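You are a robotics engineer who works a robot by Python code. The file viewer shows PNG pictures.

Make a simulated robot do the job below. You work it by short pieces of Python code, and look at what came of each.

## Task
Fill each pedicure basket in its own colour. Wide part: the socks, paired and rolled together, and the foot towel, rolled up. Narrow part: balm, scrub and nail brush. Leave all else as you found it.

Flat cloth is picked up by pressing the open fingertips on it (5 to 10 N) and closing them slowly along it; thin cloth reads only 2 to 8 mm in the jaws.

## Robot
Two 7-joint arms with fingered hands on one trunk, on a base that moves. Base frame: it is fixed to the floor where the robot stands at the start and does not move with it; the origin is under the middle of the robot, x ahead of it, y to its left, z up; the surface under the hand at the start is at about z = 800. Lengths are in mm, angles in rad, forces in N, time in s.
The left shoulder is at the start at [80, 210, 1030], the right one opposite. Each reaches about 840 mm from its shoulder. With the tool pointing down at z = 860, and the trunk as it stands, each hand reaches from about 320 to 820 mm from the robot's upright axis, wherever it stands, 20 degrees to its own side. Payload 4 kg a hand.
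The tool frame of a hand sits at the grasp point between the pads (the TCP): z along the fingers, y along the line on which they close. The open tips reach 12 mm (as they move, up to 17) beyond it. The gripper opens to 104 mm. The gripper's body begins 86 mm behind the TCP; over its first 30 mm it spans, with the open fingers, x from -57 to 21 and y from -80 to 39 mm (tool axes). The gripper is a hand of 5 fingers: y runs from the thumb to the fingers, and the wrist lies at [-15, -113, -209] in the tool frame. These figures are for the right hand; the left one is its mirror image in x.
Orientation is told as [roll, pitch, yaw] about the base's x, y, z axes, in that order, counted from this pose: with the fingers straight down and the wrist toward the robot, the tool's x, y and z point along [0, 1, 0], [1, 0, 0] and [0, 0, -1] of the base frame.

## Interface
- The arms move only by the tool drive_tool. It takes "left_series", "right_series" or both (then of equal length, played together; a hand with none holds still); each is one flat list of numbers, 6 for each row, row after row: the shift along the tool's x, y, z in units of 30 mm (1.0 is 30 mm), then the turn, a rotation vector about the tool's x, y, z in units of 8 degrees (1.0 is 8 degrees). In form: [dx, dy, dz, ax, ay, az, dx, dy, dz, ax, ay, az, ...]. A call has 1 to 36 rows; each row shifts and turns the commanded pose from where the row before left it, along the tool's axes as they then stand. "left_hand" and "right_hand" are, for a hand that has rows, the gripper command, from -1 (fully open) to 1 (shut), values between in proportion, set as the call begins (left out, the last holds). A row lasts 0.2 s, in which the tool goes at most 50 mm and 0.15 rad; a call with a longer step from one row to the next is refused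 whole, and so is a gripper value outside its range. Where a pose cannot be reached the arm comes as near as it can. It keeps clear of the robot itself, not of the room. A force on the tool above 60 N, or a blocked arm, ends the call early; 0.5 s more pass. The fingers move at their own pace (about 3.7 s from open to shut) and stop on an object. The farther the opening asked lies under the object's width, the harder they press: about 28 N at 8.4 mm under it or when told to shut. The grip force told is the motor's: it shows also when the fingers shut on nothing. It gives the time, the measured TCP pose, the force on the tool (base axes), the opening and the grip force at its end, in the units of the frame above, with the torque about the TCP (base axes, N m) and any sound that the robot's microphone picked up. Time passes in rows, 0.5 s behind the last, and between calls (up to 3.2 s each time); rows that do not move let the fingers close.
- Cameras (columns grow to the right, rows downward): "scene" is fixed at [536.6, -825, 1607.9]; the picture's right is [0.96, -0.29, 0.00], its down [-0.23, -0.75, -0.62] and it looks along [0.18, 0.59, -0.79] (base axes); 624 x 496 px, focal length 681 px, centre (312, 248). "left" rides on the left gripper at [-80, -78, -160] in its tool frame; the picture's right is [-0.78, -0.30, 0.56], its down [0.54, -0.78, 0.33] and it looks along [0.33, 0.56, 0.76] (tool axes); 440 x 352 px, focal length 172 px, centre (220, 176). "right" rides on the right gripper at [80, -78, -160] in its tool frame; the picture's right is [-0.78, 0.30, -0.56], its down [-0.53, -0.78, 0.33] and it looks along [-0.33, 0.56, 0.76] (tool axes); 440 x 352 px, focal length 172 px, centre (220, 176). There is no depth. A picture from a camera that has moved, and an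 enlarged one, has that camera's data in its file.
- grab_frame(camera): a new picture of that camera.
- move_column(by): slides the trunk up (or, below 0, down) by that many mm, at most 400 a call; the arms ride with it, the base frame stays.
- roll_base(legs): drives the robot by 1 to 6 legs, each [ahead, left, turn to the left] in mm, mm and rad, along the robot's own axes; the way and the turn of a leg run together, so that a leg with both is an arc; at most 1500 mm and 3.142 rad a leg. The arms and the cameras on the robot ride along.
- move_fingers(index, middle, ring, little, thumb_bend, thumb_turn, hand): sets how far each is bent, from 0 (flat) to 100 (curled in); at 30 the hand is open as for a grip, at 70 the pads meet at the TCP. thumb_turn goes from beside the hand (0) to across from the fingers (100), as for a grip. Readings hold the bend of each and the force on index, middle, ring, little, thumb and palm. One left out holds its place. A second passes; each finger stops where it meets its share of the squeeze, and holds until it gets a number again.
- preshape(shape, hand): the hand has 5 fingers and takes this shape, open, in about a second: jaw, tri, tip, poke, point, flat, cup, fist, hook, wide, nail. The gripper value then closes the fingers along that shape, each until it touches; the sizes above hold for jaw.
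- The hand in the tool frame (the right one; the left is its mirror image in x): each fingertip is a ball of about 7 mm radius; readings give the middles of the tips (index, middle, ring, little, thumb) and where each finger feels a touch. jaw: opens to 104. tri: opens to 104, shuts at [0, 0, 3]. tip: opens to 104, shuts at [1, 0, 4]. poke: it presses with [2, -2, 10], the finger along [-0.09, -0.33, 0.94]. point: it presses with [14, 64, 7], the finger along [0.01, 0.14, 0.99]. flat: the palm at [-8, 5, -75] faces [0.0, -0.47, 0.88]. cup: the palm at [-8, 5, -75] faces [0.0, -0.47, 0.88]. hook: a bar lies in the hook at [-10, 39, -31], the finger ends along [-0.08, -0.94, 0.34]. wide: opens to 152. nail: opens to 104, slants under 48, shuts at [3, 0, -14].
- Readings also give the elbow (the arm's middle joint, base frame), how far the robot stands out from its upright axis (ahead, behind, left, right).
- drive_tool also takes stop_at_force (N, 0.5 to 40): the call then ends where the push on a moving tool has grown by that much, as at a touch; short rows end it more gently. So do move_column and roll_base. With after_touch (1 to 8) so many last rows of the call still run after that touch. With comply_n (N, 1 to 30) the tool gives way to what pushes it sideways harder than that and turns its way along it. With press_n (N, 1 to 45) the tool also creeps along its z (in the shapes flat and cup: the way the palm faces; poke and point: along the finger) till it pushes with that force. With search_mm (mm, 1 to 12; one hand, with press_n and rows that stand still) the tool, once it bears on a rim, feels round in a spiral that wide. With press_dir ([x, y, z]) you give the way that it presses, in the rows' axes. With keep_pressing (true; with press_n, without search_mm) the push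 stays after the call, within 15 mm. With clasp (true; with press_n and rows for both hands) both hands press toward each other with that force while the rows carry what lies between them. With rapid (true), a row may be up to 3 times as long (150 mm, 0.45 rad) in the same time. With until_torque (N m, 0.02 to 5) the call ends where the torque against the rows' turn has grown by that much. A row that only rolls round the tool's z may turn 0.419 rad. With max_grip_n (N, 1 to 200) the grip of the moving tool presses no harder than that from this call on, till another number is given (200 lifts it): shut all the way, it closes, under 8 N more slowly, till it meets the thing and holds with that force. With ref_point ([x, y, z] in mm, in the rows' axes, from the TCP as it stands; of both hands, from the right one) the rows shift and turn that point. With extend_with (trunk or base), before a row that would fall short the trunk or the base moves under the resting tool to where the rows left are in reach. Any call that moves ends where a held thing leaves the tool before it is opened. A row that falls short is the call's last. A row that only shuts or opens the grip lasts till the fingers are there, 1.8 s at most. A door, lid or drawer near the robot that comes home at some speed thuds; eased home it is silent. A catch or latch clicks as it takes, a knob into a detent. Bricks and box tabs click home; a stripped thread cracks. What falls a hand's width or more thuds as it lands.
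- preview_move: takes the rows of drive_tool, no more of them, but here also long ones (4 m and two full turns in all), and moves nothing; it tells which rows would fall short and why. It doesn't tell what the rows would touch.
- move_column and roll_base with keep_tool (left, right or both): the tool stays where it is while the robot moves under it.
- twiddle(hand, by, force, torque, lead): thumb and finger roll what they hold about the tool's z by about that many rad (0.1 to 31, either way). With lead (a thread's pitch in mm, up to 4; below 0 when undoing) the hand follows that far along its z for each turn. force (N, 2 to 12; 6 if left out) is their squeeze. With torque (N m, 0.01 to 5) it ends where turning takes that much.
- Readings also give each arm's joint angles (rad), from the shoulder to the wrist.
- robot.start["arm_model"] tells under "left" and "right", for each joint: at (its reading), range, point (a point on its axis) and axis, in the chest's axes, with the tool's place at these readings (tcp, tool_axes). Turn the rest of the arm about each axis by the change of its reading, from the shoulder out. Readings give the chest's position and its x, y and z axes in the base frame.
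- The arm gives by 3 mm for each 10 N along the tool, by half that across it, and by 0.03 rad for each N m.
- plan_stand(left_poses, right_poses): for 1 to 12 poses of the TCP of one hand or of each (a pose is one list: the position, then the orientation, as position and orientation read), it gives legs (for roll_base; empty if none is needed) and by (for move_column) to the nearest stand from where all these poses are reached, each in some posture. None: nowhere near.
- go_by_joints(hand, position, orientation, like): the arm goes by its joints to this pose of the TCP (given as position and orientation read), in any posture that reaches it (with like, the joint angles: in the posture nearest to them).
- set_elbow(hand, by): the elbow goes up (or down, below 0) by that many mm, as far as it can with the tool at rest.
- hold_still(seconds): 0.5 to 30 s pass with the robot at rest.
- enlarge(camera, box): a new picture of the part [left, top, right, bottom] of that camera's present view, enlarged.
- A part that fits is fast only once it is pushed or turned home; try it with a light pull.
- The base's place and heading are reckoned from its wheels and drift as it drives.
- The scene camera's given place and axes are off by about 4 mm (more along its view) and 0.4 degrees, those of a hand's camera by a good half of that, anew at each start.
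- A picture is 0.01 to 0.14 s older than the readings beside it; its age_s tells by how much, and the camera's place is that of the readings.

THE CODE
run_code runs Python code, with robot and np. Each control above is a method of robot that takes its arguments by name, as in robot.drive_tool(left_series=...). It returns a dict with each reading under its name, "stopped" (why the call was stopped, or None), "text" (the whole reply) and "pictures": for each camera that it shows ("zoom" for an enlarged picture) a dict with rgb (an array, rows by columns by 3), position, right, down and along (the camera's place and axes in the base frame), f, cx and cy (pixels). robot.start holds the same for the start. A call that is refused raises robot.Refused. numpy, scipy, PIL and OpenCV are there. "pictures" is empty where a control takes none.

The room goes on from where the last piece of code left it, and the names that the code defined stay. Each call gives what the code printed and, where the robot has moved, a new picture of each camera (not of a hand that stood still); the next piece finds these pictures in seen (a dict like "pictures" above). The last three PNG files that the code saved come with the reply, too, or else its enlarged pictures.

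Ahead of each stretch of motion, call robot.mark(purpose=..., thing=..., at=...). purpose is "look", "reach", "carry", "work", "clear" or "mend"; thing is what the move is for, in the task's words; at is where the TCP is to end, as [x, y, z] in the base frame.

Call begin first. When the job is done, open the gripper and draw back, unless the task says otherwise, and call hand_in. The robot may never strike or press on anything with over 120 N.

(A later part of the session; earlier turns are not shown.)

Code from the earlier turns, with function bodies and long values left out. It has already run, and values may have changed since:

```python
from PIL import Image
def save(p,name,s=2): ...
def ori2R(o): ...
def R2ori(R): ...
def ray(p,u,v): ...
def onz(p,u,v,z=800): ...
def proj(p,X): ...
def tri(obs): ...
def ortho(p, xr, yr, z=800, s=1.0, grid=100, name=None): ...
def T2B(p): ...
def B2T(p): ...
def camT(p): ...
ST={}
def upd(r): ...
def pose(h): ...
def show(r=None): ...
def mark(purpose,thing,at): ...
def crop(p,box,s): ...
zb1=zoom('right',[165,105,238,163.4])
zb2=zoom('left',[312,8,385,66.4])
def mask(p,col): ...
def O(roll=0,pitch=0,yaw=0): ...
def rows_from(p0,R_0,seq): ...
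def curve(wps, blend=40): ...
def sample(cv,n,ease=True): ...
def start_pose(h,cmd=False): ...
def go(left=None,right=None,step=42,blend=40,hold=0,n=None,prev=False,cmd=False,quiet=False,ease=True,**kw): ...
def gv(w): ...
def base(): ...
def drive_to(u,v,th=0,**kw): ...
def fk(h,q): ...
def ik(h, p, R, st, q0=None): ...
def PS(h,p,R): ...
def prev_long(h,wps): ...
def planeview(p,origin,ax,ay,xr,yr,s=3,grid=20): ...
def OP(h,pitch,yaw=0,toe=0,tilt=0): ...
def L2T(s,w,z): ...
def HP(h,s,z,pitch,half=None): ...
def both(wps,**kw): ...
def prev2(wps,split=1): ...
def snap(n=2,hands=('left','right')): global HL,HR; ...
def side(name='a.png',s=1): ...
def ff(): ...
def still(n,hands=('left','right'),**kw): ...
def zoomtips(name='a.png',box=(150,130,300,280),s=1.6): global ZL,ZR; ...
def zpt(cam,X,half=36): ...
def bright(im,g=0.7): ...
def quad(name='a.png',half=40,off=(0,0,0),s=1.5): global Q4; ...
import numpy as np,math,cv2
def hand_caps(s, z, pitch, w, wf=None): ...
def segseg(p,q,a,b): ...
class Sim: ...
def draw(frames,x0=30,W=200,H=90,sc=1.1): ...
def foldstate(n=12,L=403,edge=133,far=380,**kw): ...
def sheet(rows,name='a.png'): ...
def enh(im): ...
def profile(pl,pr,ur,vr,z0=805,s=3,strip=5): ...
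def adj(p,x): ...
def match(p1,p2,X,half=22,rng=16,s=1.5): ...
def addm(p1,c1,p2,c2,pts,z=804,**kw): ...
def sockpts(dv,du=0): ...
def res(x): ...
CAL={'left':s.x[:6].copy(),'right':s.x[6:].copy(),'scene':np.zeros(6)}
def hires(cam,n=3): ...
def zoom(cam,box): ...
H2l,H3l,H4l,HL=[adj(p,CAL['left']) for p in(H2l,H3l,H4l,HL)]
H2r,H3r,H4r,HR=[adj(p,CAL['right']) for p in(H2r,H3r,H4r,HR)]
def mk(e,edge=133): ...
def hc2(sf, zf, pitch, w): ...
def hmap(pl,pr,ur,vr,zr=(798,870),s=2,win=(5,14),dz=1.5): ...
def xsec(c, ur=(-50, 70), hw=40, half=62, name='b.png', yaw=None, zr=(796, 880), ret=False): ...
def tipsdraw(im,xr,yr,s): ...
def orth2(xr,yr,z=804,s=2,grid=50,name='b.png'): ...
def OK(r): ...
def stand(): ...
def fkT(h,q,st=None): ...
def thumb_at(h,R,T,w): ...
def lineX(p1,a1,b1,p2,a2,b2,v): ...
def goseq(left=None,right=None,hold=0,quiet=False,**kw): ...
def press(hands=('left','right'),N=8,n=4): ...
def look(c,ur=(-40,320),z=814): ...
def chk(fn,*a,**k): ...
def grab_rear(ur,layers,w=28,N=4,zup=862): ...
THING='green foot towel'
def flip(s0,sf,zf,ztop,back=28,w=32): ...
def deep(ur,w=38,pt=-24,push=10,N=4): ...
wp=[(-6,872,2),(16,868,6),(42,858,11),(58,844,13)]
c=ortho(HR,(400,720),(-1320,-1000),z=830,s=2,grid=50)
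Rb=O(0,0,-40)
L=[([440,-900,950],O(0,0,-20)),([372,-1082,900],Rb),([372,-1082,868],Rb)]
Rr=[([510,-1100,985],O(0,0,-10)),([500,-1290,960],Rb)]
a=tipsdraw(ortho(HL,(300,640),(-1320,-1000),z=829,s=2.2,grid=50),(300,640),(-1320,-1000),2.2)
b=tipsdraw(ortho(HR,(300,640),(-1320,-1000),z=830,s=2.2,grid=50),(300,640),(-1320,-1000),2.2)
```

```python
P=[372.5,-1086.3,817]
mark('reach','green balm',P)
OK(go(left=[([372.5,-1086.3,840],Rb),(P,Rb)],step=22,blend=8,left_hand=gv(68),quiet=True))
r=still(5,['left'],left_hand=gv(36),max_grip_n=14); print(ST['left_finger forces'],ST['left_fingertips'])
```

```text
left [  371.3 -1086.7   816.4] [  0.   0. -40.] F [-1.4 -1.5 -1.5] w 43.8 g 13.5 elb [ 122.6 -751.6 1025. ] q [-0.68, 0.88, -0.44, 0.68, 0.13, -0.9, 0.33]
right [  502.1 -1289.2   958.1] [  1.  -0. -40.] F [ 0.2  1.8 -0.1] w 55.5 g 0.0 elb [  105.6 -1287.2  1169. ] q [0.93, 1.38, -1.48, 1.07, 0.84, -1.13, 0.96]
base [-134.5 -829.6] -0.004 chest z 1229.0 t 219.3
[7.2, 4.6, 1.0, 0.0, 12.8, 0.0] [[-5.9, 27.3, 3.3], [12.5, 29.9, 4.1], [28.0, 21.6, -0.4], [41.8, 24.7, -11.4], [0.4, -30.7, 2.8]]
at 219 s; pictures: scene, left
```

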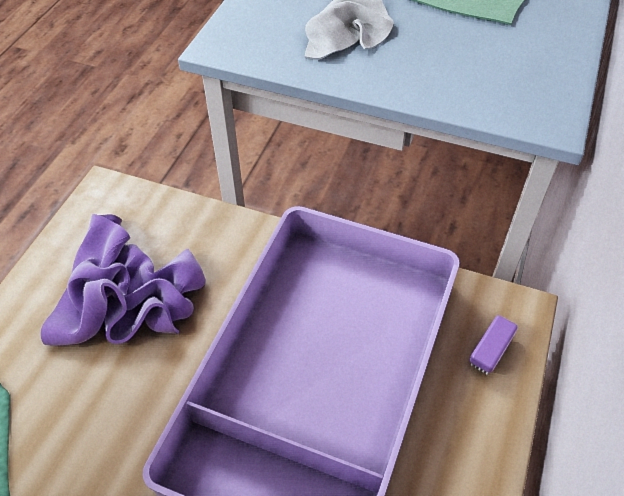

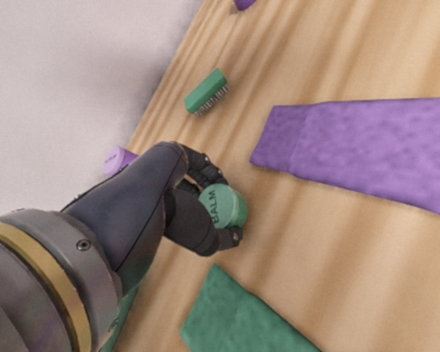

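```python
Rk=O(0,0,-40.8);Rn=O(0,-3,3.2)
L=[([380,-1070,905],Rb),([500,-760,930],O(0,0,-10)),([612,-602,912],Rn),([613,-602,888],Rn)]
Rr=[([502,-1262,930],Rk),([502.8,-1228,870],Rk),([502.8,-1228,846],Rk)]
chk(go,left=L+[([613,-602,820],Rn)],right=Rr,blend=30)
mark('carry','green balm',L[-1][0])
r=OK(go(left=L,right=Rr,blend=30,right_hand=gv(48)))
snap(3)
a=tipsdraw(ortho(HL,(520,720),(-720,-500),z=863,s=3,grid=25),(520,720),(-720,-500),3);b=tipsdraw(ortho(HR,(400,600),(-1340,-1120),z=830,s=3,grid=50),(400,600),(-1340,-1120),3)
Image.fromarray(np.hstack([a,b])).save('a.png')
```

```text
left [ 615.6 -603.3  886.6] [ 0. -3.  3.] F [-0.8 -1.1  0.1] w 43.5 g 13.9 elb [ 188.7 -591.1 1055. ] q [0.1, 1.02, -0.18, 0.62, 0.11, -0.93, 0.07]
right [  502.9 -1228.4   845.8] [ -0.  -0. -41.] F [0.1 1.5 0.2] w 48.2 g 0.1 elb [  122.5 -1254.6  1117. ] q [0.81, 1.18, -1.6, 1.01, 0.63, -1.03, 1.2]
base [-134.5 -829.6] -0.004 chest z 1229.7 t 223.8
at 224 s; pictures: scene, right, left, a.png
```

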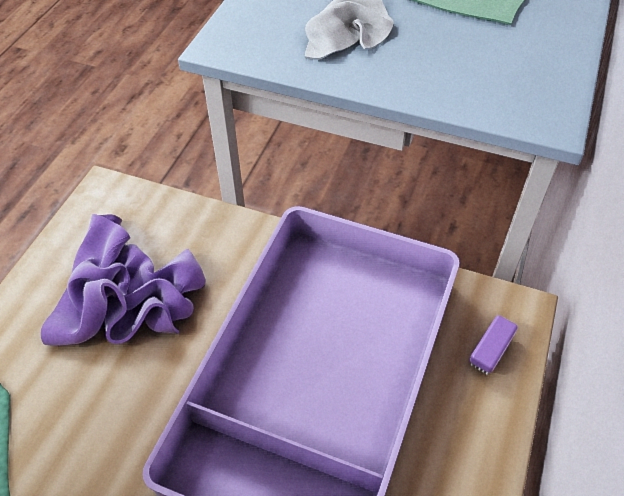

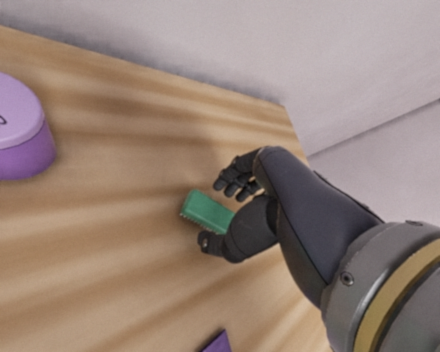

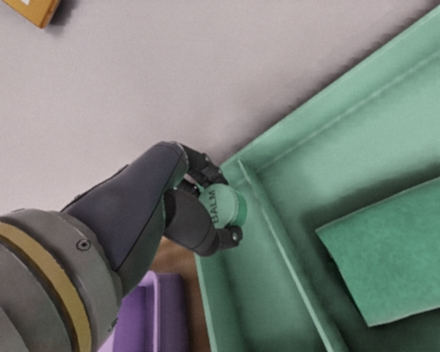

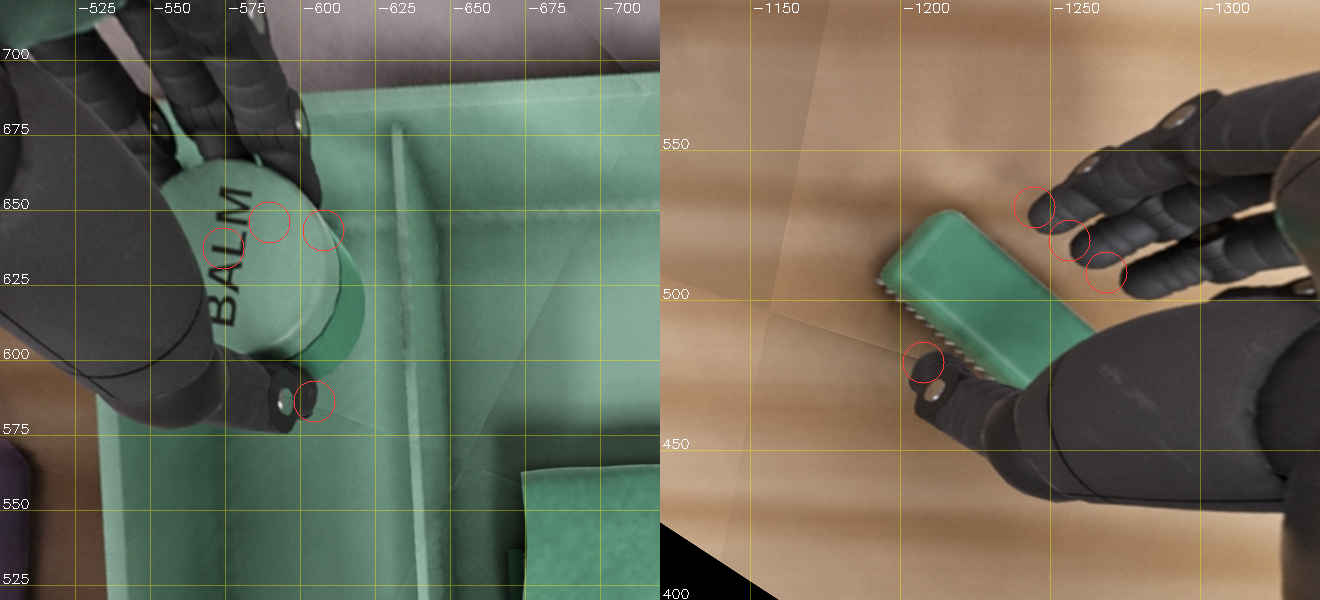

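```python
mark('carry','green balm',[619,-600,820])
OK(go(left=[([619,-600,868],Rn),([619,-600,829],Rn)],right=[([502.8,-1228,823],Rk)],step=16,blend=6,quiet=True))
r=go(left=[([619,-600,814],Rn)],n=4,ease=False,stop_at_force=5); print(ST['left_finger forces'])
mark('reach','green nail brush',[502.8,-1228,823])
r=still(5,left_hand=gv(58),right_hand=gv(16),max_grip_n=14); print(ST['left_finger forces'],ST['right_finger forces'])
```

```text
STOPPED stopped in row 4 (left hand): the force on the tool changed by as much as was asked; the commanded pose now lies on the row's line, as far along as the tool got
left [ 619.5 -600.6  821.3] [-0. -3.  3.] F [-1.   0.5 -0.6] w 43.5 g 14.2 elb [ 191.7 -595.1 1059. ] q [0.09, 1.03, -0.17, 0.37, 0.12, -0.69, 0.05]
right [  502.  -1227.9   823.7] [ -0.  -0. -41.] F [3.  1.2 0.5] w 48.2 g 0.1 elb [  124.7 -1249.2  1110. ] q [0.79, 1.16, -1.63, 0.97, 0.62, -0.98, 1.22]
base [-134.5 -829.6] -0.004 chest z 1229.6 t 227.4
[7.9, 5.5, 1.6, 0.0, 13.3, 0.1]
left [ 619.3 -599.7  820.7] [-0. -3.  3.] F [-1.3 -1.4  0. ] w 57.4 g 0.0 elb [ 191.7 -595.1 1059. ] q [0.09, 1.03, -0.17, 0.36, 0.12, -0.69, 0.05]
right [  502.2 -1228.1   823.7] [ -0.  -0. -41.] F [2.9 1.1 0.4] w 27.0 g 14.2 elb [  124.7 -1249.2  1110. ] q [0.79, 1.16, -1.63, 0.97, 0.62, -0.98, 1.22]
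base [-134.5 -829.6] -0.004 chest z 1229.7 t 229.3
[0.0, 0.0, 0.1, 0.0, 0.0, 0.0] [7.2, 3.7, 1.7, 0.2, 12.6, 0.0]
at 229 s; pictures: scene, right, left
```

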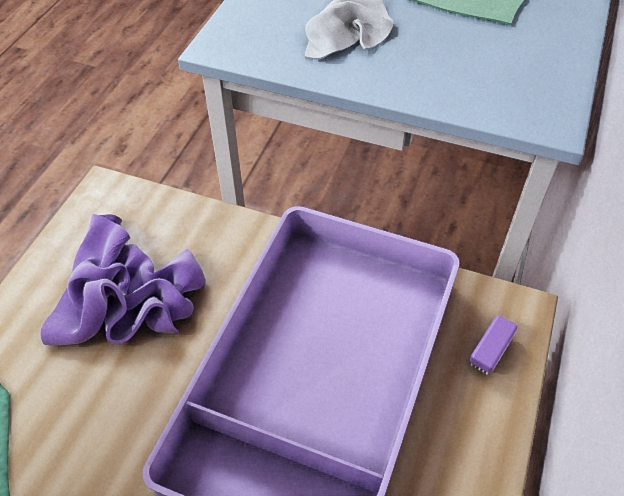

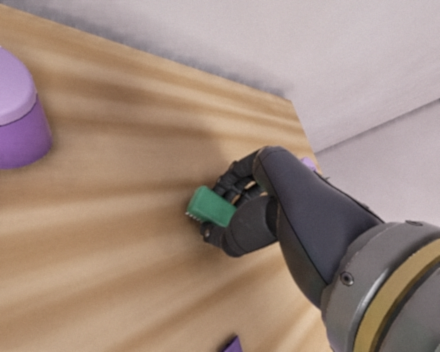

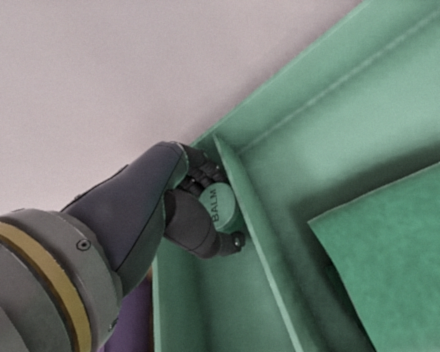

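```python
R0_=O(0,0,0)
L=[([619,-600,905],Rn),([420,-655,935],O(0,0,1)),([324,-673,925],R0_),([324,-673,892],R0_)]
Rr=[([502,-1228,900],Rk),([490,-1080,945],O(0,0,-20)),([470,-900,935],O(0,0,3))]
chk(go,left=L,right=Rr,blend=30)
mark('clear','green balm',L[0][0])
OK(go(left=L[:1],right=Rr[:1],step=30,quiet=True))
mark('reach','green scrub',L[-1][0])
r=OK(go(left=L[1:],right=Rr[1:],blend=30,left_hand=gv(74)))
snap(3)
a=tipsdraw(ortho(HL,(250,450),(-780,-560),z=867,s=3,grid=25),(250,450),(-780,-560),3);b=ortho(HR,(400,700),(-800,-500),z=863,s=2,grid=50)
Image.fromarray(np.hstack([a,b])).save('a.png')
```

```text
left [ 322.9 -671.8  891.3] [0. 0. 0.] F [-0.5 -1.4  0.7] w 72.6 g 0.1 elb [ -35.9 -612.8  930. ] q [0.11, 0.13, -0.27, 1.99, -0.07, -1.47, 0.15]
right [ 468.9 -900.1  935.7] [0. 0. 3.] F [-0.3  0.4 -2. ] w 27.4 g 13.9 elb [  200.4 -1180.2  1155. ] q [0.43, 1.32, -1.57, 1.4, 0.78, -1.15, 1.04]
base [-134.5 -829.6] -0.004 chest z 1229.7 t 233.4
at 233 s; pictures: scene, right, left, a.png
```

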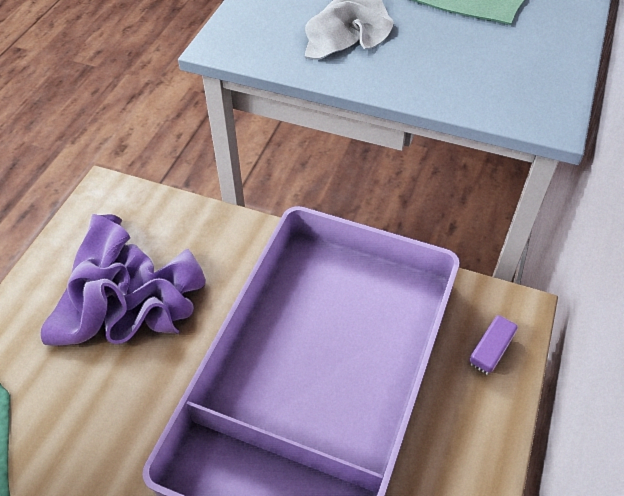

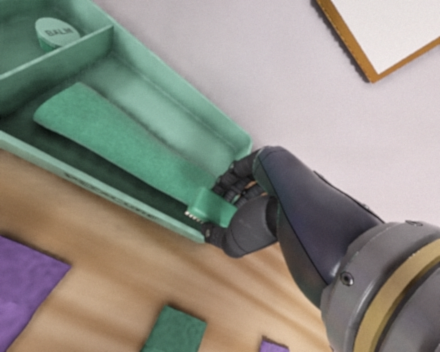

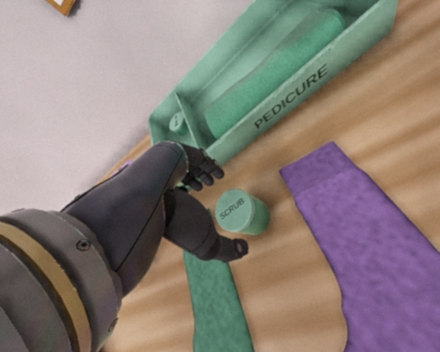

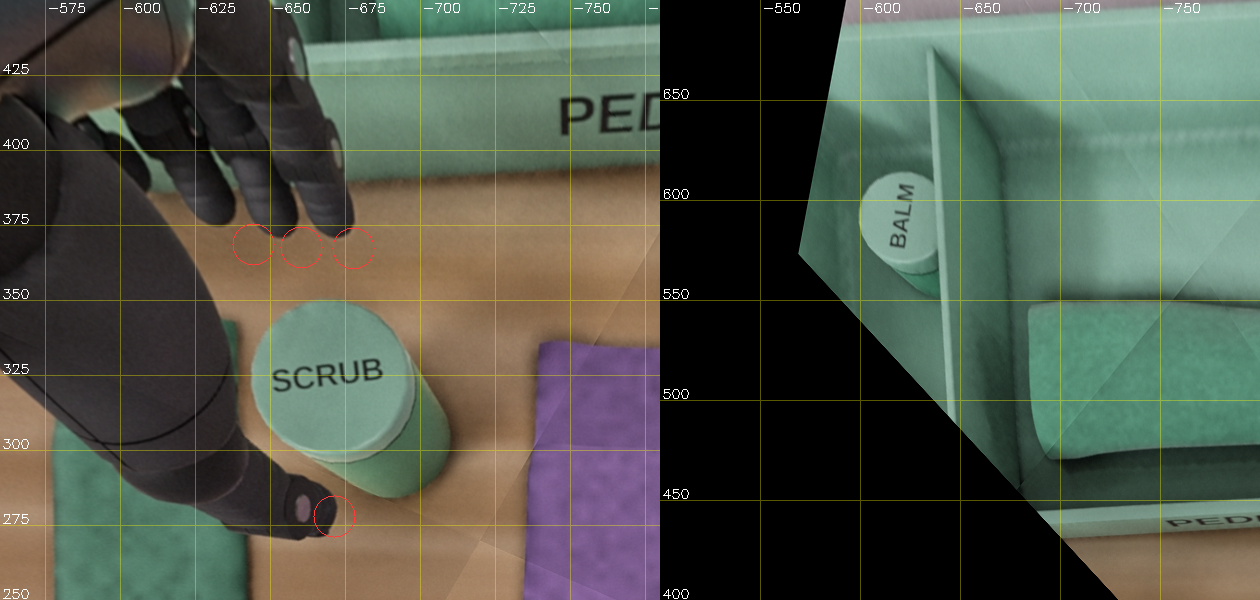

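```python
import inspect
show()
```

```text
left [ 322.9 -671.8  891.3] [0. 0. 0.] F [-0.5 -1.4  0.7] w 72.6 g 0.1 elb [ -35.9 -612.8  930. ] q [0.11, 0.13, -0.27, 1.99, -0.07, -1.47, 0.15]
right [ 468.9 -900.1  935.7] [0. 0. 3.] F [-0.3  0.4 -2. ] w 27.4 g 13.9 elb [  200.4 -1180.2  1155. ] q [0.43, 1.32, -1.57, 1.4, 0.78, -1.15, 1.04]
base [-134.5 -829.6] -0.004 chest z 1229.7 t 233.4
at 233 s; pictures: none, as the robot has not moved
```

```python
snap(2); side()
```

```text
at 233 s; pictures: a.png
```

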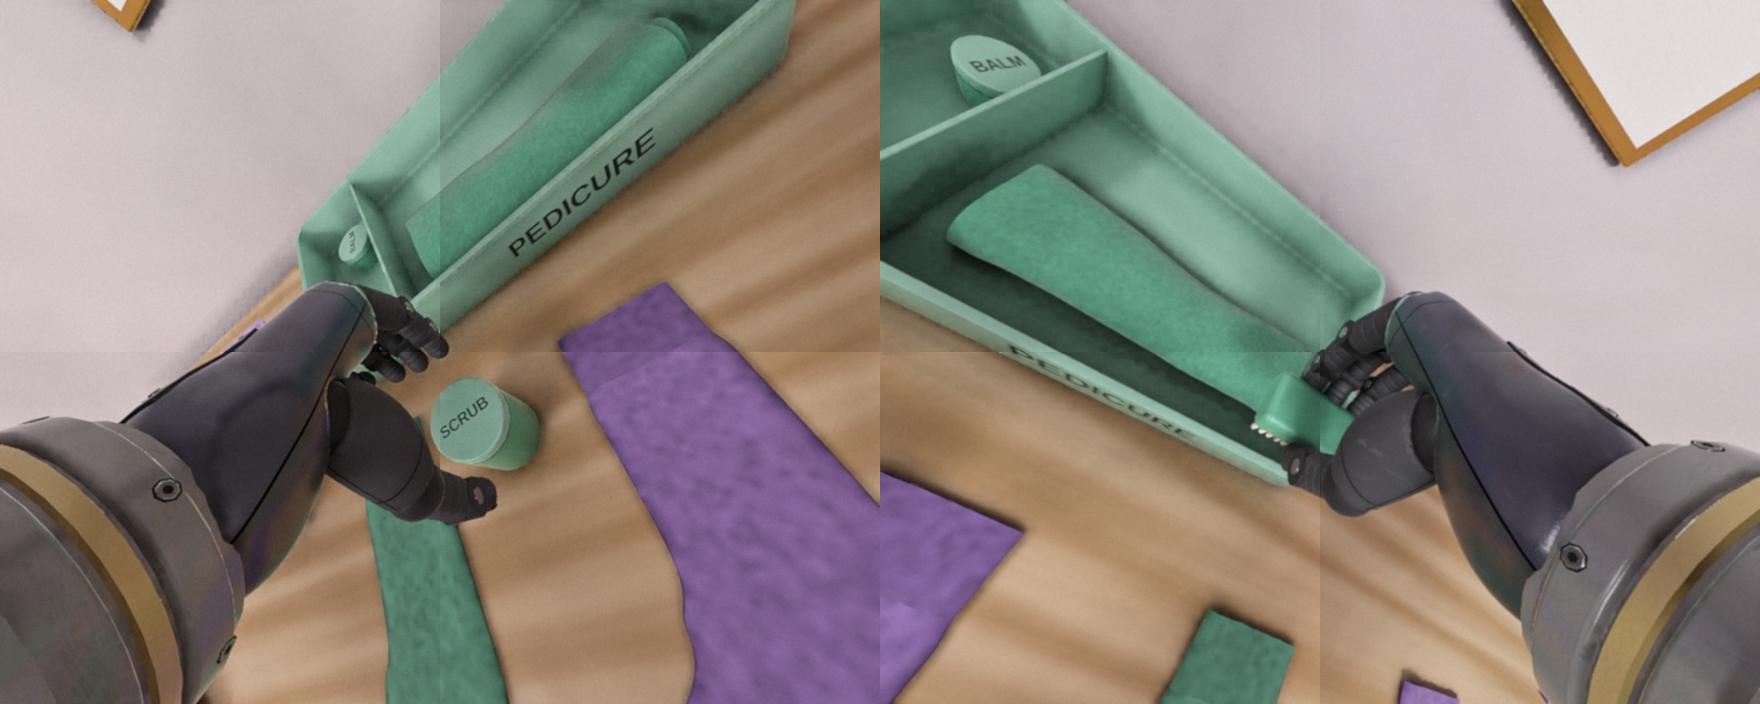

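```python
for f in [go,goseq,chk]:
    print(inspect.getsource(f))
print(proj(HL,[325,-669.5,867]))
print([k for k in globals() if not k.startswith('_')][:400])
```

```text
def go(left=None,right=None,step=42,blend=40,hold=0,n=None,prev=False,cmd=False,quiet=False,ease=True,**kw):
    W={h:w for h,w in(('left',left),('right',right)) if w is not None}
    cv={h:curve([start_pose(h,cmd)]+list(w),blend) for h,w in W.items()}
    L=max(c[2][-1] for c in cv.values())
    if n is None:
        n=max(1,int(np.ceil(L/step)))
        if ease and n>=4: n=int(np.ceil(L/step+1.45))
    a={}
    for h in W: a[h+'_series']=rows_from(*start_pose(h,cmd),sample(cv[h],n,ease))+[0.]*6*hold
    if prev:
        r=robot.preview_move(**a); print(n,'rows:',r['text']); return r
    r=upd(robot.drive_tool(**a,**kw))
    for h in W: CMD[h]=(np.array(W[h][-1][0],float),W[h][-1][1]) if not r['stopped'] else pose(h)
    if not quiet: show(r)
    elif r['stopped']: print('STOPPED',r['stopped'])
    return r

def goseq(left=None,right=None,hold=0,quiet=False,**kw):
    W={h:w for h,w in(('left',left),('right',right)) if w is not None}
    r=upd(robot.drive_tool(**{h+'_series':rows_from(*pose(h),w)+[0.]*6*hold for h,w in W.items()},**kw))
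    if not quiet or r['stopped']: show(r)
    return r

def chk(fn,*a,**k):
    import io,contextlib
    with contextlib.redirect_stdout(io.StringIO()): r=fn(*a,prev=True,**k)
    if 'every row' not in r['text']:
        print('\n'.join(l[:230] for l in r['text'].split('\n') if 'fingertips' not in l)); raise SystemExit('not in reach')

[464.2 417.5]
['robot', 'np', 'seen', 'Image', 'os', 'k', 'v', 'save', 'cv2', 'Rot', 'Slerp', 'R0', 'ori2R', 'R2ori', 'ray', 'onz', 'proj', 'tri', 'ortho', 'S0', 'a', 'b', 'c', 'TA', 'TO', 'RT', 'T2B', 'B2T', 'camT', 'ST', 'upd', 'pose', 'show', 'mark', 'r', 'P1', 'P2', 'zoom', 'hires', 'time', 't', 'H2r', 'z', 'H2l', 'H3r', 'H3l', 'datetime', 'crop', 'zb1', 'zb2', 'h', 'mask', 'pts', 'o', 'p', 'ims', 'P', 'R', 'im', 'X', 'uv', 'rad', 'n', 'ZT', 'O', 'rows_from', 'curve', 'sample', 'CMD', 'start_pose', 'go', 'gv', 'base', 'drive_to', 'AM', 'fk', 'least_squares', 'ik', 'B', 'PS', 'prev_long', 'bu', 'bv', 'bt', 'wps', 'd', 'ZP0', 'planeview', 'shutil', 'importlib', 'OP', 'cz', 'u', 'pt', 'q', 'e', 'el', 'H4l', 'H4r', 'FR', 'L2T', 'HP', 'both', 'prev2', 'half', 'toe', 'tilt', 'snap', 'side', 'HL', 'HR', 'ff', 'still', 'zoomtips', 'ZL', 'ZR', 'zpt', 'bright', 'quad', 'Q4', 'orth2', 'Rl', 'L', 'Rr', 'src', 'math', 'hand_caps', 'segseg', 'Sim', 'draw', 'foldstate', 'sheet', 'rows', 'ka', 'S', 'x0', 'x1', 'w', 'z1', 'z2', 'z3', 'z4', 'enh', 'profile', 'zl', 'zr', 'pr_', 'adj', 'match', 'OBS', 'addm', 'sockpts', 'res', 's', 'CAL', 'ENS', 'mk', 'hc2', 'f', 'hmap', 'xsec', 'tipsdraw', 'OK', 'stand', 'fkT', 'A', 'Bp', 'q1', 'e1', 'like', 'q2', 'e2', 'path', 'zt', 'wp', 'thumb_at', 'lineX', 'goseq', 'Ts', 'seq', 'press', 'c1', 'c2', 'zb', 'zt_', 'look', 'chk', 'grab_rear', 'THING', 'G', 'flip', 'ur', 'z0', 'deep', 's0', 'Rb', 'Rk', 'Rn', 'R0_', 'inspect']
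at 233 s; pictures: none, as the robot has not moved
```

```python
print(onz(HL,467,418,867))
mark('reach','green scrub',(325,-672,852))
OK(go(left=[(np.array([325,-672,852.]),O(0,0,0))],step=22,hold=1,quiet=True))
r=still(7,hands=('left',),left_hand=gv(36),max_grip_n=14); ff()
```

```text
[ 323.8 -671.1  867. ]
left [ 325.9 -671.3  852.1] [0. 0. 0.] F [-0.2  0.4  0.2] w 45.6 g 13.6 elb [ -56.9 -614.8  929. ] q [0.12, 0.06, -0.27, 1.91, -0.08, -1.32, 0.15]
right [ 469.  -900.3  935.7] [0. 0. 3.] F [-0.3  0.3 -2. ] w 27.5 g 13.8 elb [  200.4 -1180.2  1155. ] q [0.43, 1.32, -1.57, 1.4, 0.78, -1.16, 1.04]
base [-134.5 -829.6] -0.004 chest z 1229.7 t 237.0
left ff [7.0, 4.9, 0.4, 0.0, 12.3, 0.1] tips [[355.5, -677.4, 848.1], [358.7, -659.0, 847.9], [351.3, -644.9, 851.4], [294.6, -671.2, 848.8]]
right ff [6.8, 3.6, 2.2, 0.5, 12.8, 0.1] tips [[488.5, -893.6, 931.4], [490.2, -910.7, 931.6], [490.5, -925.8, 935.4], [447.4, -901.7, 932.2]]
at 237 s; pictures: scene, left
```

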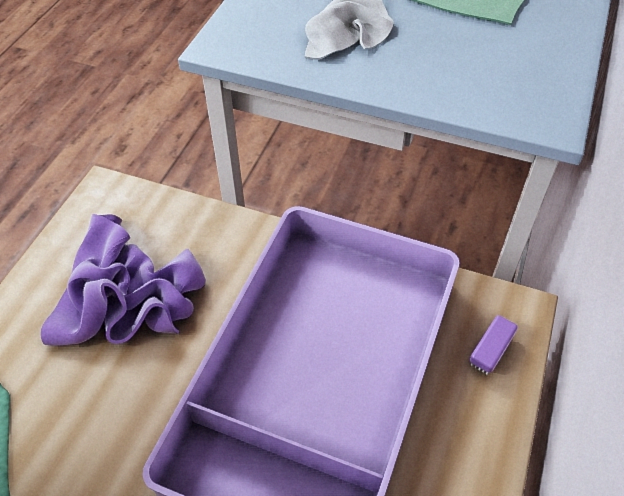

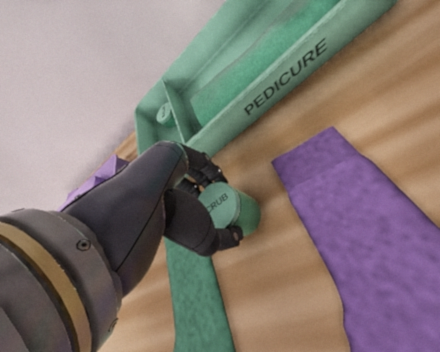

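```python
mark('carry','green scrub',(330,-410,945))
OK(go(left=[(np.array([326,-671,905.]),O(0,0,0)),(np.array([330,-620,945.]),O(0,0,0))],step=30,blend=30,quiet=True))
mark('carry','green nail brush',(469,-690,936))
OK(drive_to(-134.5,-620,0))
snap(2); side()
```

```text
left [ 331.5 -415.   944.9] [-0. -0. -0.] F [ 0.2 -0.5 -2. ] w 45.1 g 13.9 elb [   8.2 -397.7  936. ] q [0.21, 0.28, -0.17, 2.04, 0.07, -1.67, -0.01]
right [ 469.4 -695.2  935.7] [0. 0. 3.] F [-0.2  1.7 -0.2] w 27.5 g 14.3 elb [ 200.9 -975.2 1155. ] q [0.43, 1.32, -1.57, 1.4, 0.78, -1.16, 1.04]
base [-133.1 -627.1] -0.005 chest z 1229.6 t 240.8
at 241 s; pictures: scene, right, left, a.png
```

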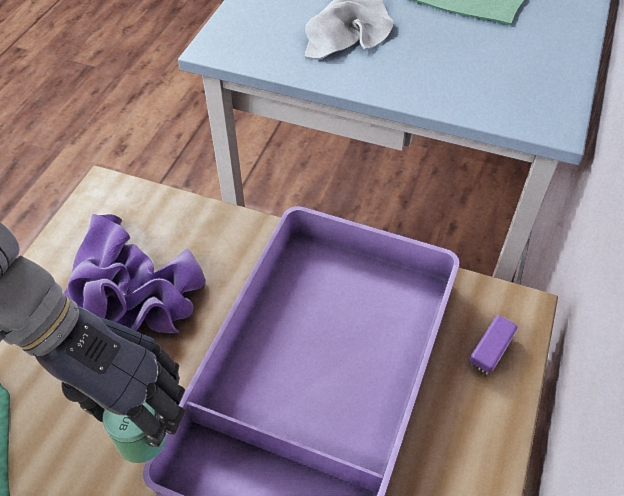

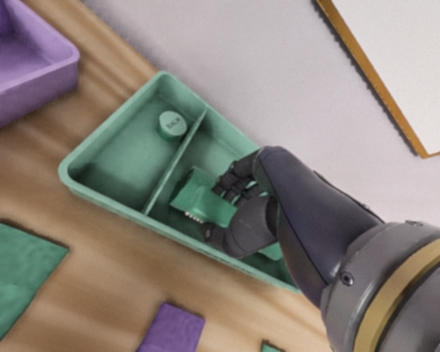

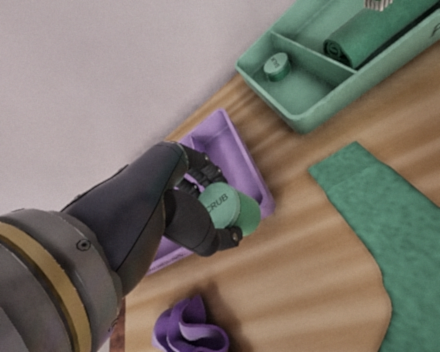

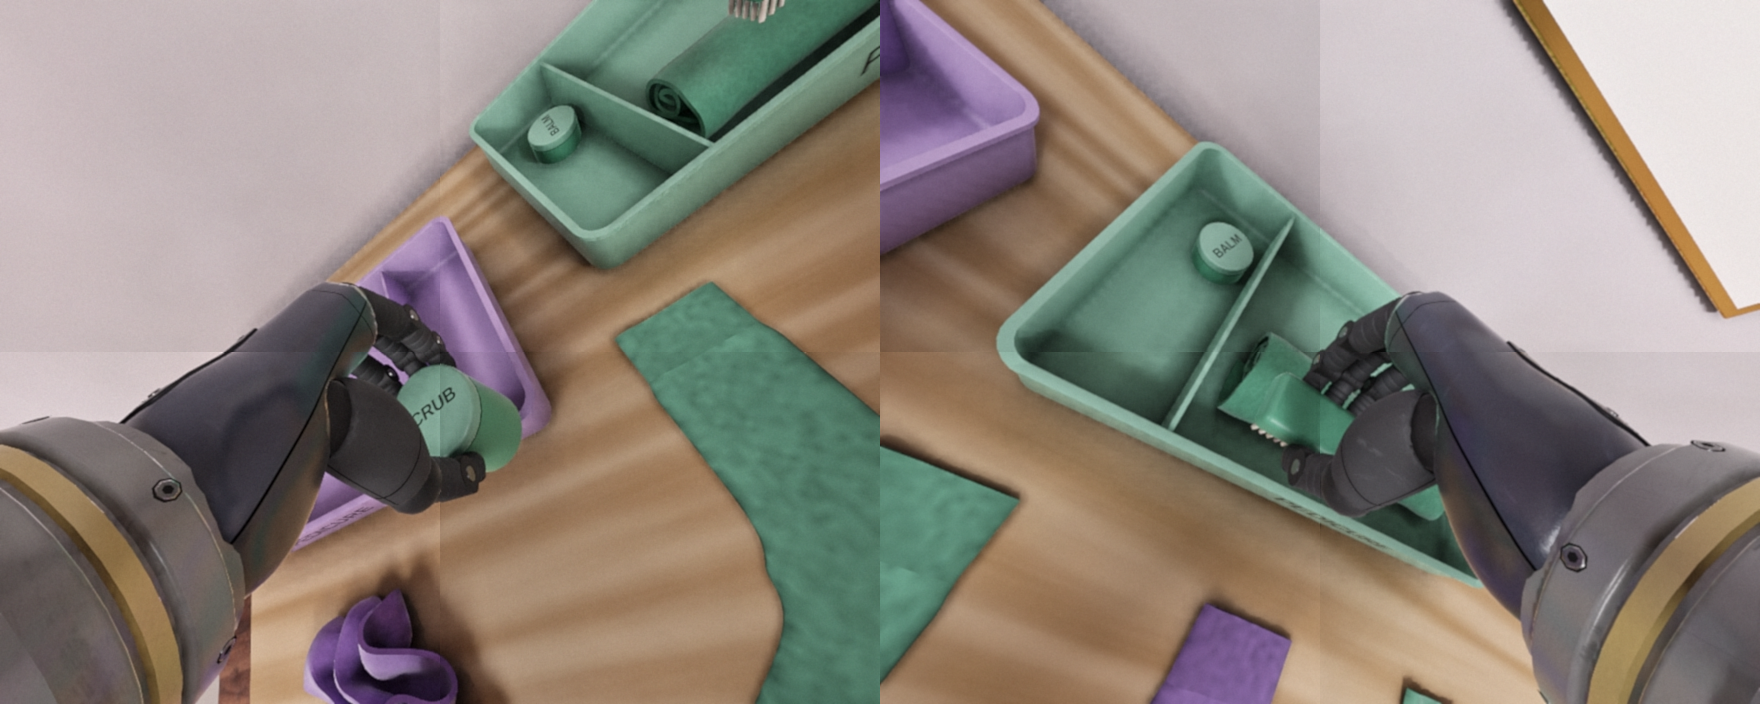

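```python
snap(3); orth2((400,720),(-700,-500),z=864,s=3,grid=20)
print(tri([(HL,549,126),(HR,1226-880,246)]))
zoomtips()
```

```text
(array([ 494.5, -518.8, 1000.9]), [48.4323809305617, 48.43238093056149])
at 241 s; pictures: b.png, a.png
```

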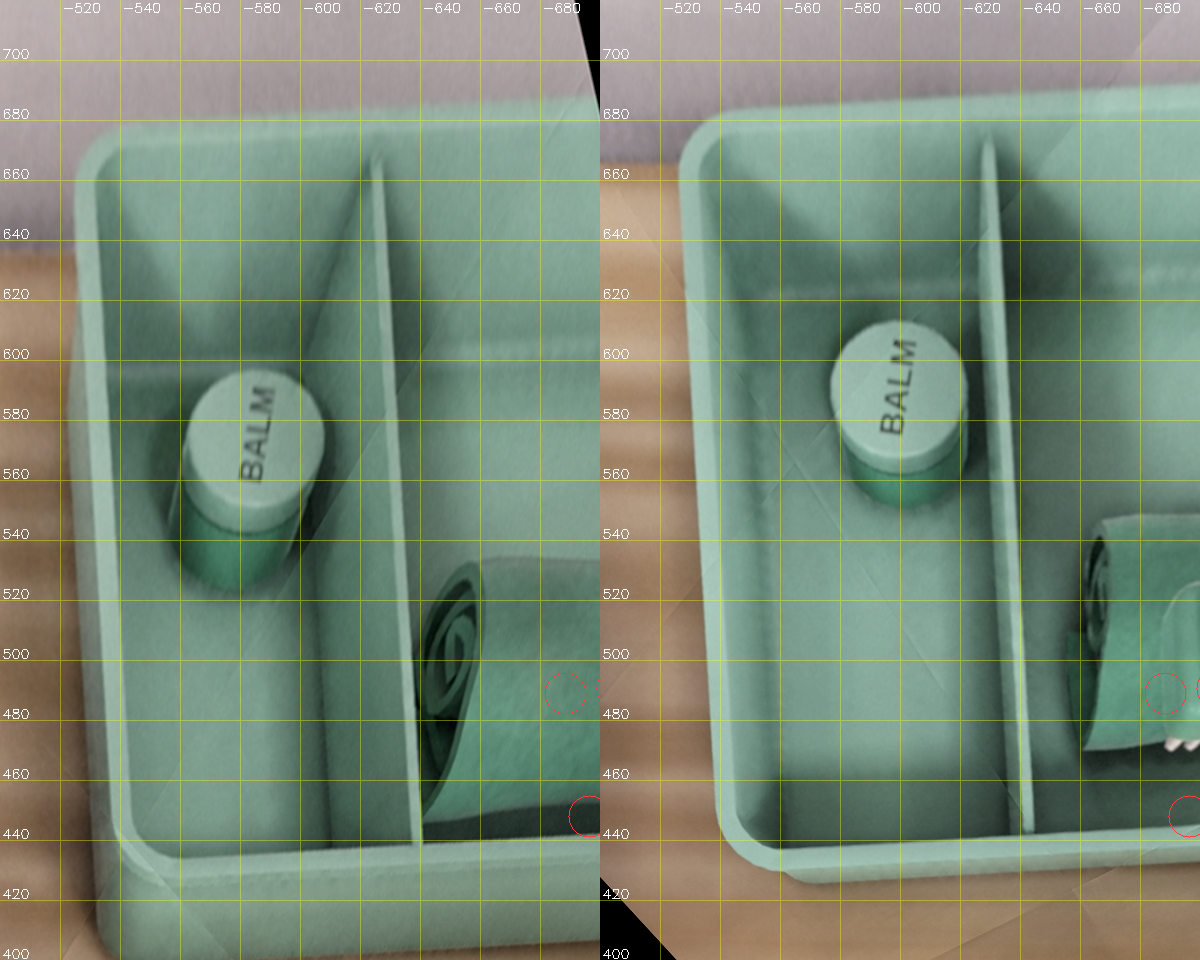

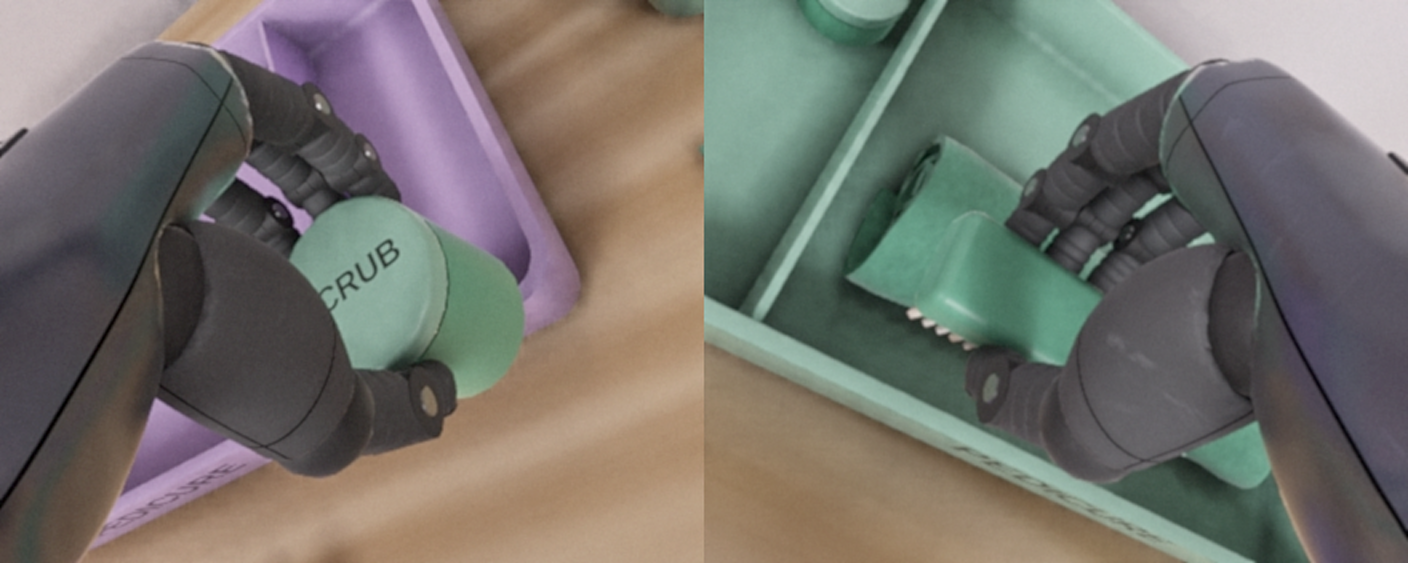

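```python
print('brush end',onz(HR,1262-880,408,942),onz(HR,1286-880,377,942), pose('right')[0])
Rb=O(0,0,3.2)
wp=[(np.array([490,-590,925.]),Rb),(np.array([495,-578,893.]),Rb)]
chk(go,right=wp)
mark('carry','green nail brush',(495,-578,828))
OK(go(right=wp,step=30,blend=20,hold=1))
snap(3); orth2((400,620),(-680,-500),z=864,s=3,grid=20); side()
```

```text
brush end [ 475.8 -583.8  942. ] [ 489.9 -582.2  942. ] [ 469.4 -695.2  935.7]
left [ 331.6 -415.   944.8] [-0. -0. -1.] F [-0.9 -1.  -1.7] w 45.1 g 14.2 elb [   8.2 -397.7  936. ] q [0.21, 0.28, -0.17, 2.05, 0.07, -1.67, -0.01]
right [ 494.8 -577.5  892.3] [0. 0. 3.] F [-1.4 -0.3 -0.2] w 27.5 g 13.8 elb [ 231.4 -858.8 1139. ] q [0.01, 1.27, -1.54, 0.99, 0.72, -1.09, 1.12]
base [-133.2 -627.2] -0.005 chest z 1229.5 t 242.6
at 243 s; pictures: scene, right, b.png
```

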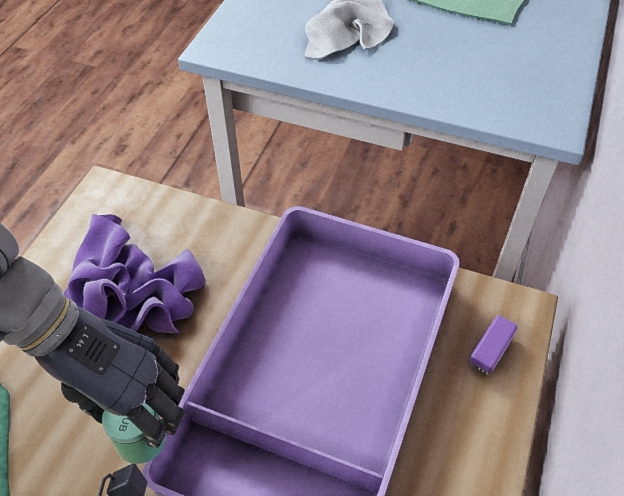

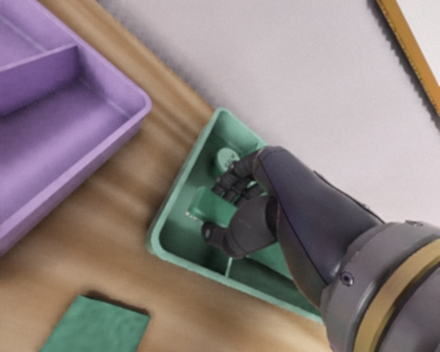

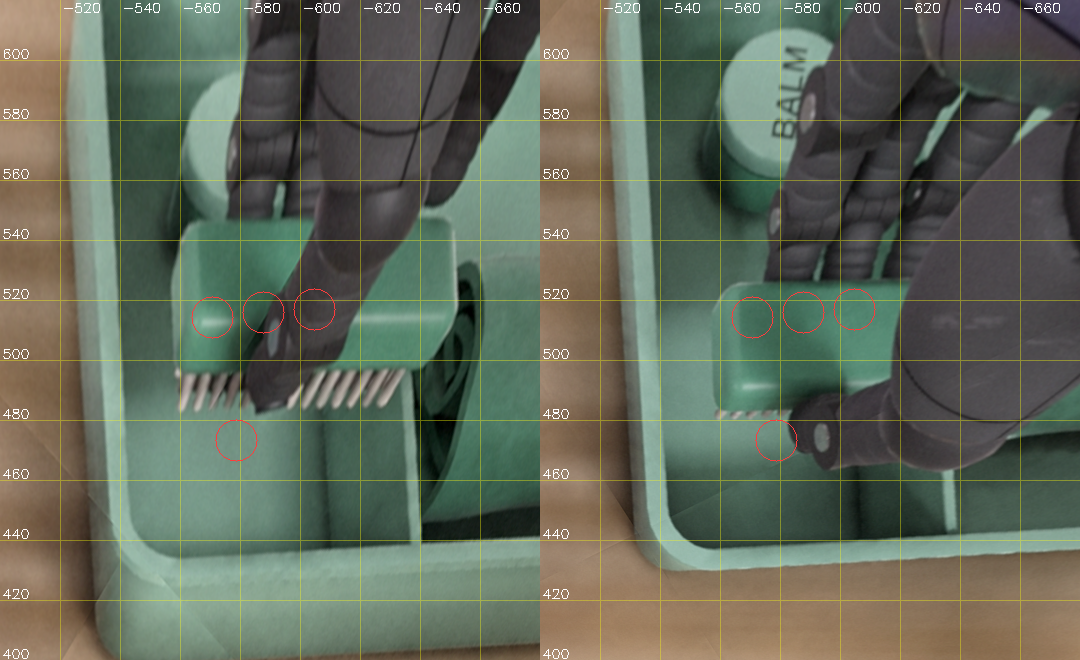

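```python
OK(go(right=[(np.array([495,-574.,875.]),Rb),(np.array([495,-574,837.]),Rb)],step=16,blend=8,hold=1))
r=go(right=[(np.array([495,-574,822.]),Rb)],n=4,ease=False,stop_at_force=5); ff()
```

```text
left [ 331.6 -415.   944.7] [-0. -0. -1.] F [-0.9 -1.2 -1.8] w 45.3 g 14.4 elb [   8.2 -397.7  937. ] q [0.21, 0.28, -0.17, 2.04, 0.07, -1.67, -0.01]
right [ 495.6 -574.3  837.4] [-0. -0.  3.] F [1.  1.9 0.6] w 27.5 g 14.1 elb [ 224.2 -844.2 1118. ] q [-0.04, 1.19, -1.58, 0.87, 0.66, -0.97, 1.16]
base [-133.2 -627.2] -0.005 chest z 1230.3 t 244.1
STOPPED stopped in row 4 (right hand): the force on the tool changed by as much as was asked; the commanded pose now lies on the row's line, as far along as the tool got
left [ 331.6 -415.   944.8] [-0. -0. -1.] F [-1.6 -0.9 -2.1] w 45.3 g 13.8 elb [   8.2 -397.7  936. ] q [0.21, 0.28, -0.17, 2.04, 0.07, -1.67, -0.01]
right [ 495.9 -574.1  827.6] [ 0. -0.  3.] F [-0.6  1.   0.6] w 27.4 g 13.8 elb [ 221.8 -841.  1112. ] q [-0.05, 1.17, -1.58, 0.84, 0.65, -0.94, 1.16]
base [-133.2 -627.2] -0.005 chest z 1230.2 t 245.6
left ff [7.4, 5.8, 0.8, 0.0, 13.0, 0.0] tips [[361.2, -421.3, 940.9], [363.3, -404.8, 940.3], [356.3, -387.4, 944.7], [300.6, -414.3, 941.4]]
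right ff [7.1, 3.0, 2.2, 1.1, 12.5, 0.0] tips [[515.5, -567.4, 823.4], [517.1, -584.6, 823.6], [517.7, -599.8, 828.1], [474.3, -575.5, 824.1]]
at 246 s; pictures: scene, right
```

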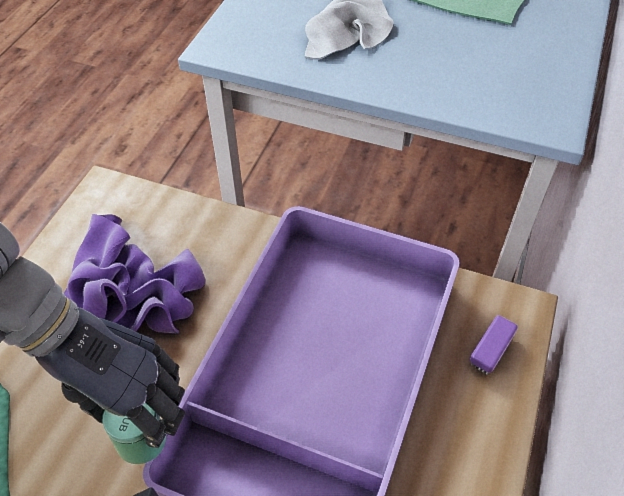

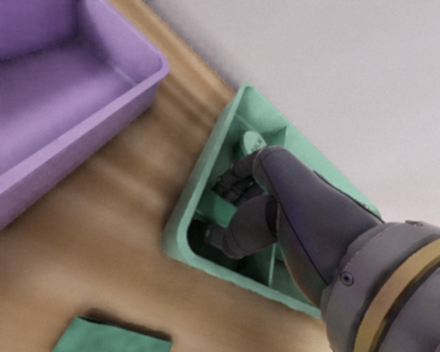

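```python
mark('clear','green nail brush',(330,-900,950))
OK(go(right=[(np.array([496,-574,828.5]),Rb)],n=1,hold=2,right_hand=gv(39),quiet=True))
OK(go(right=[(np.array([496,-574,900.]),Rb),(np.array([470,-660,945.]),Rb),(np.array([330,-900,950.]),O(0,0,0))],step=40,blend=30,quiet=True))
Rs=O(0,0,0)
wp=[(np.array([450,-510,952.]),Rs),(np.array([552,-594,935.]),Rs)]
chk(go,left=wp)
mark('carry','green scrub',(552,-594,856))
OK(go(left=wp,step=40,blend=40,hold=1))
snap(3); orth2((420,700),(-680,-500),z=864,s=3,grid=20); side()
```

```text
left [ 551.6 -593.7  934.9] [ 0. -0.  0.] F [-1.4 -0.1 -1.3] w 45.6 g 13.7 elb [ 178.  -458.2 1043. ] q [-0.21, 0.96, -0.26, 0.91, -0.04, -1.25, 0.43]
right [ 328.8 -900.8  950.3] [ 0. -0. -0.] F [0.5 0.6 0. ] w 38.7 g 0.1 elb [   -5.6 -1123.1  1160. ] q [1.33, 1.32, -1.71, 2.02, 0.83, -1.08, 0.83]
base [-133.2 -627.2] -0.005 chest z 1230.2 t 252.8
at 253 s; pictures: scene, right, left, b.png
```

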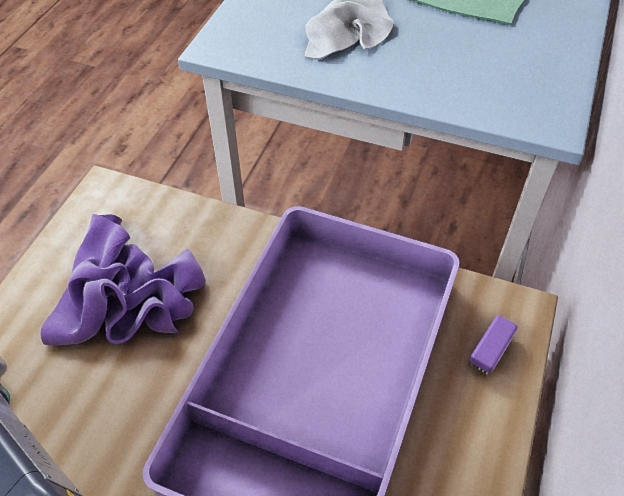

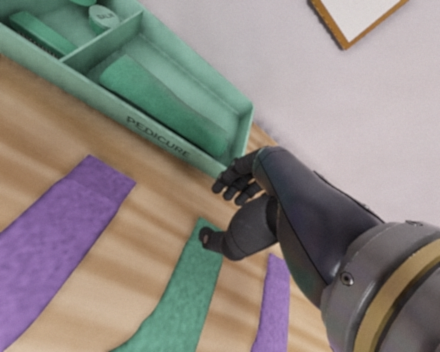

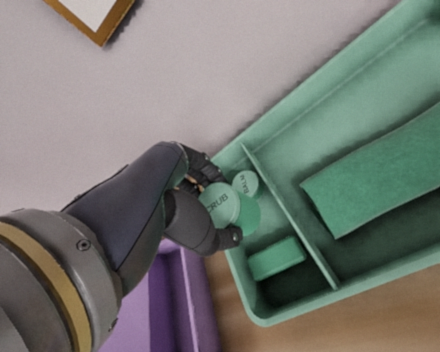

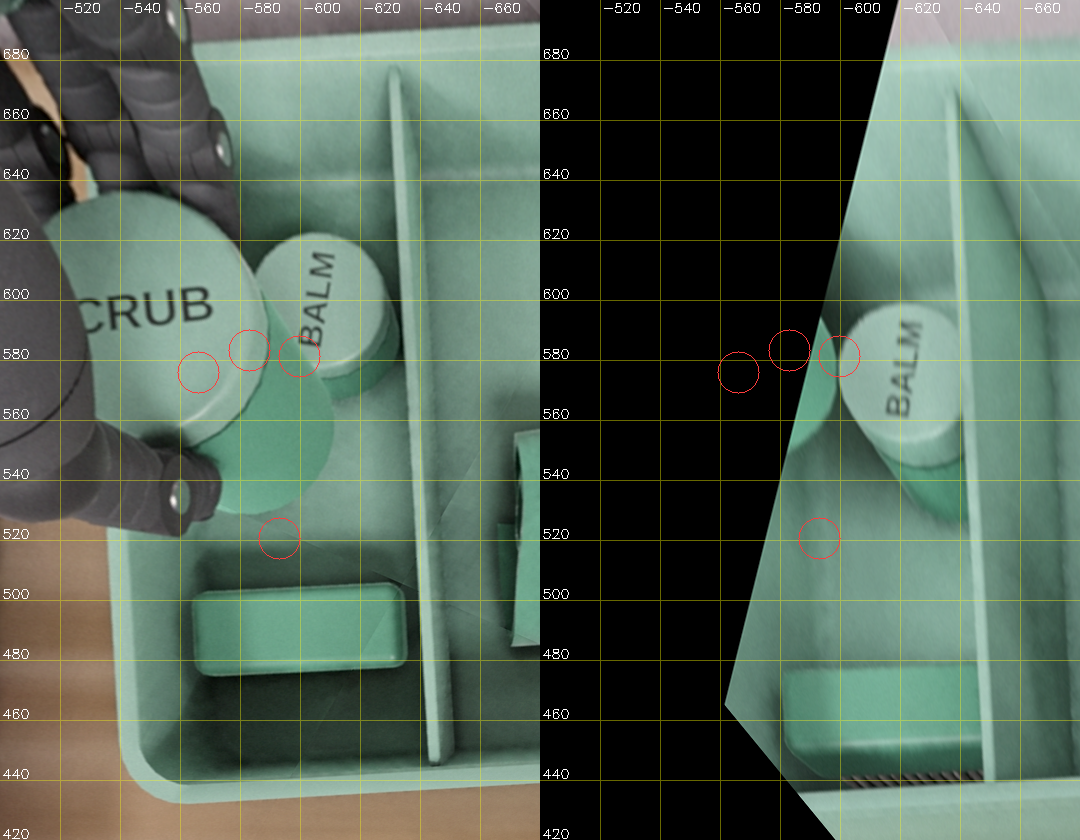

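```python
OK(go(left=[(np.array([552,-592,865.]),Rs)],step=20,hold=1,quiet=True))
r=go(left=[(np.array([552,-592,850.]),Rs)],n=4,ease=False,stop_at_force=5); ff()
```

```text
STOPPED stopped in row 4 (left hand): the force on the tool changed by as much as was asked; the commanded pose now lies on the row's line, as far along as the tool got
left [ 552.1 -592.3  856.2] [-0. -0. -0.] F [-1.1 -1.3  0.3] w 45.4 g 13.6 elb [ 162.6 -455.9 1025. ] q [-0.21, 0.88, -0.27, 0.78, -0.07, -1.04, 0.46]
right [ 328.8 -900.8  950.3] [ 0. -0. -0.] F [ 1.   0.3 -0.7] w 38.7 g 0.0 elb [   -5.6 -1123.1  1159. ] q [1.33, 1.32, -1.71, 2.02, 0.83, -1.08, 0.83]
base [-133.2 -627.2] -0.005 chest z 1230.2 t 255.9
left ff [7.4, 5.1, 1.4, 0.1, 12.9, 0.0] tips [[581.7, -598.4, 852.4], [583.8, -582.0, 852.8], [576.3, -564.9, 856.3], [521.1, -591.9, 852.7]]
right ff [0.0, 0.0, 0.0, 0.0, 0.1, 0.0] tips [[355.1, -895.3, 946.2], [355.4, -911.9, 946.4], [355.9, -927.7, 950.1], [300.4, -900.0, 947.2]]
at 256 s; pictures: scene, left
```

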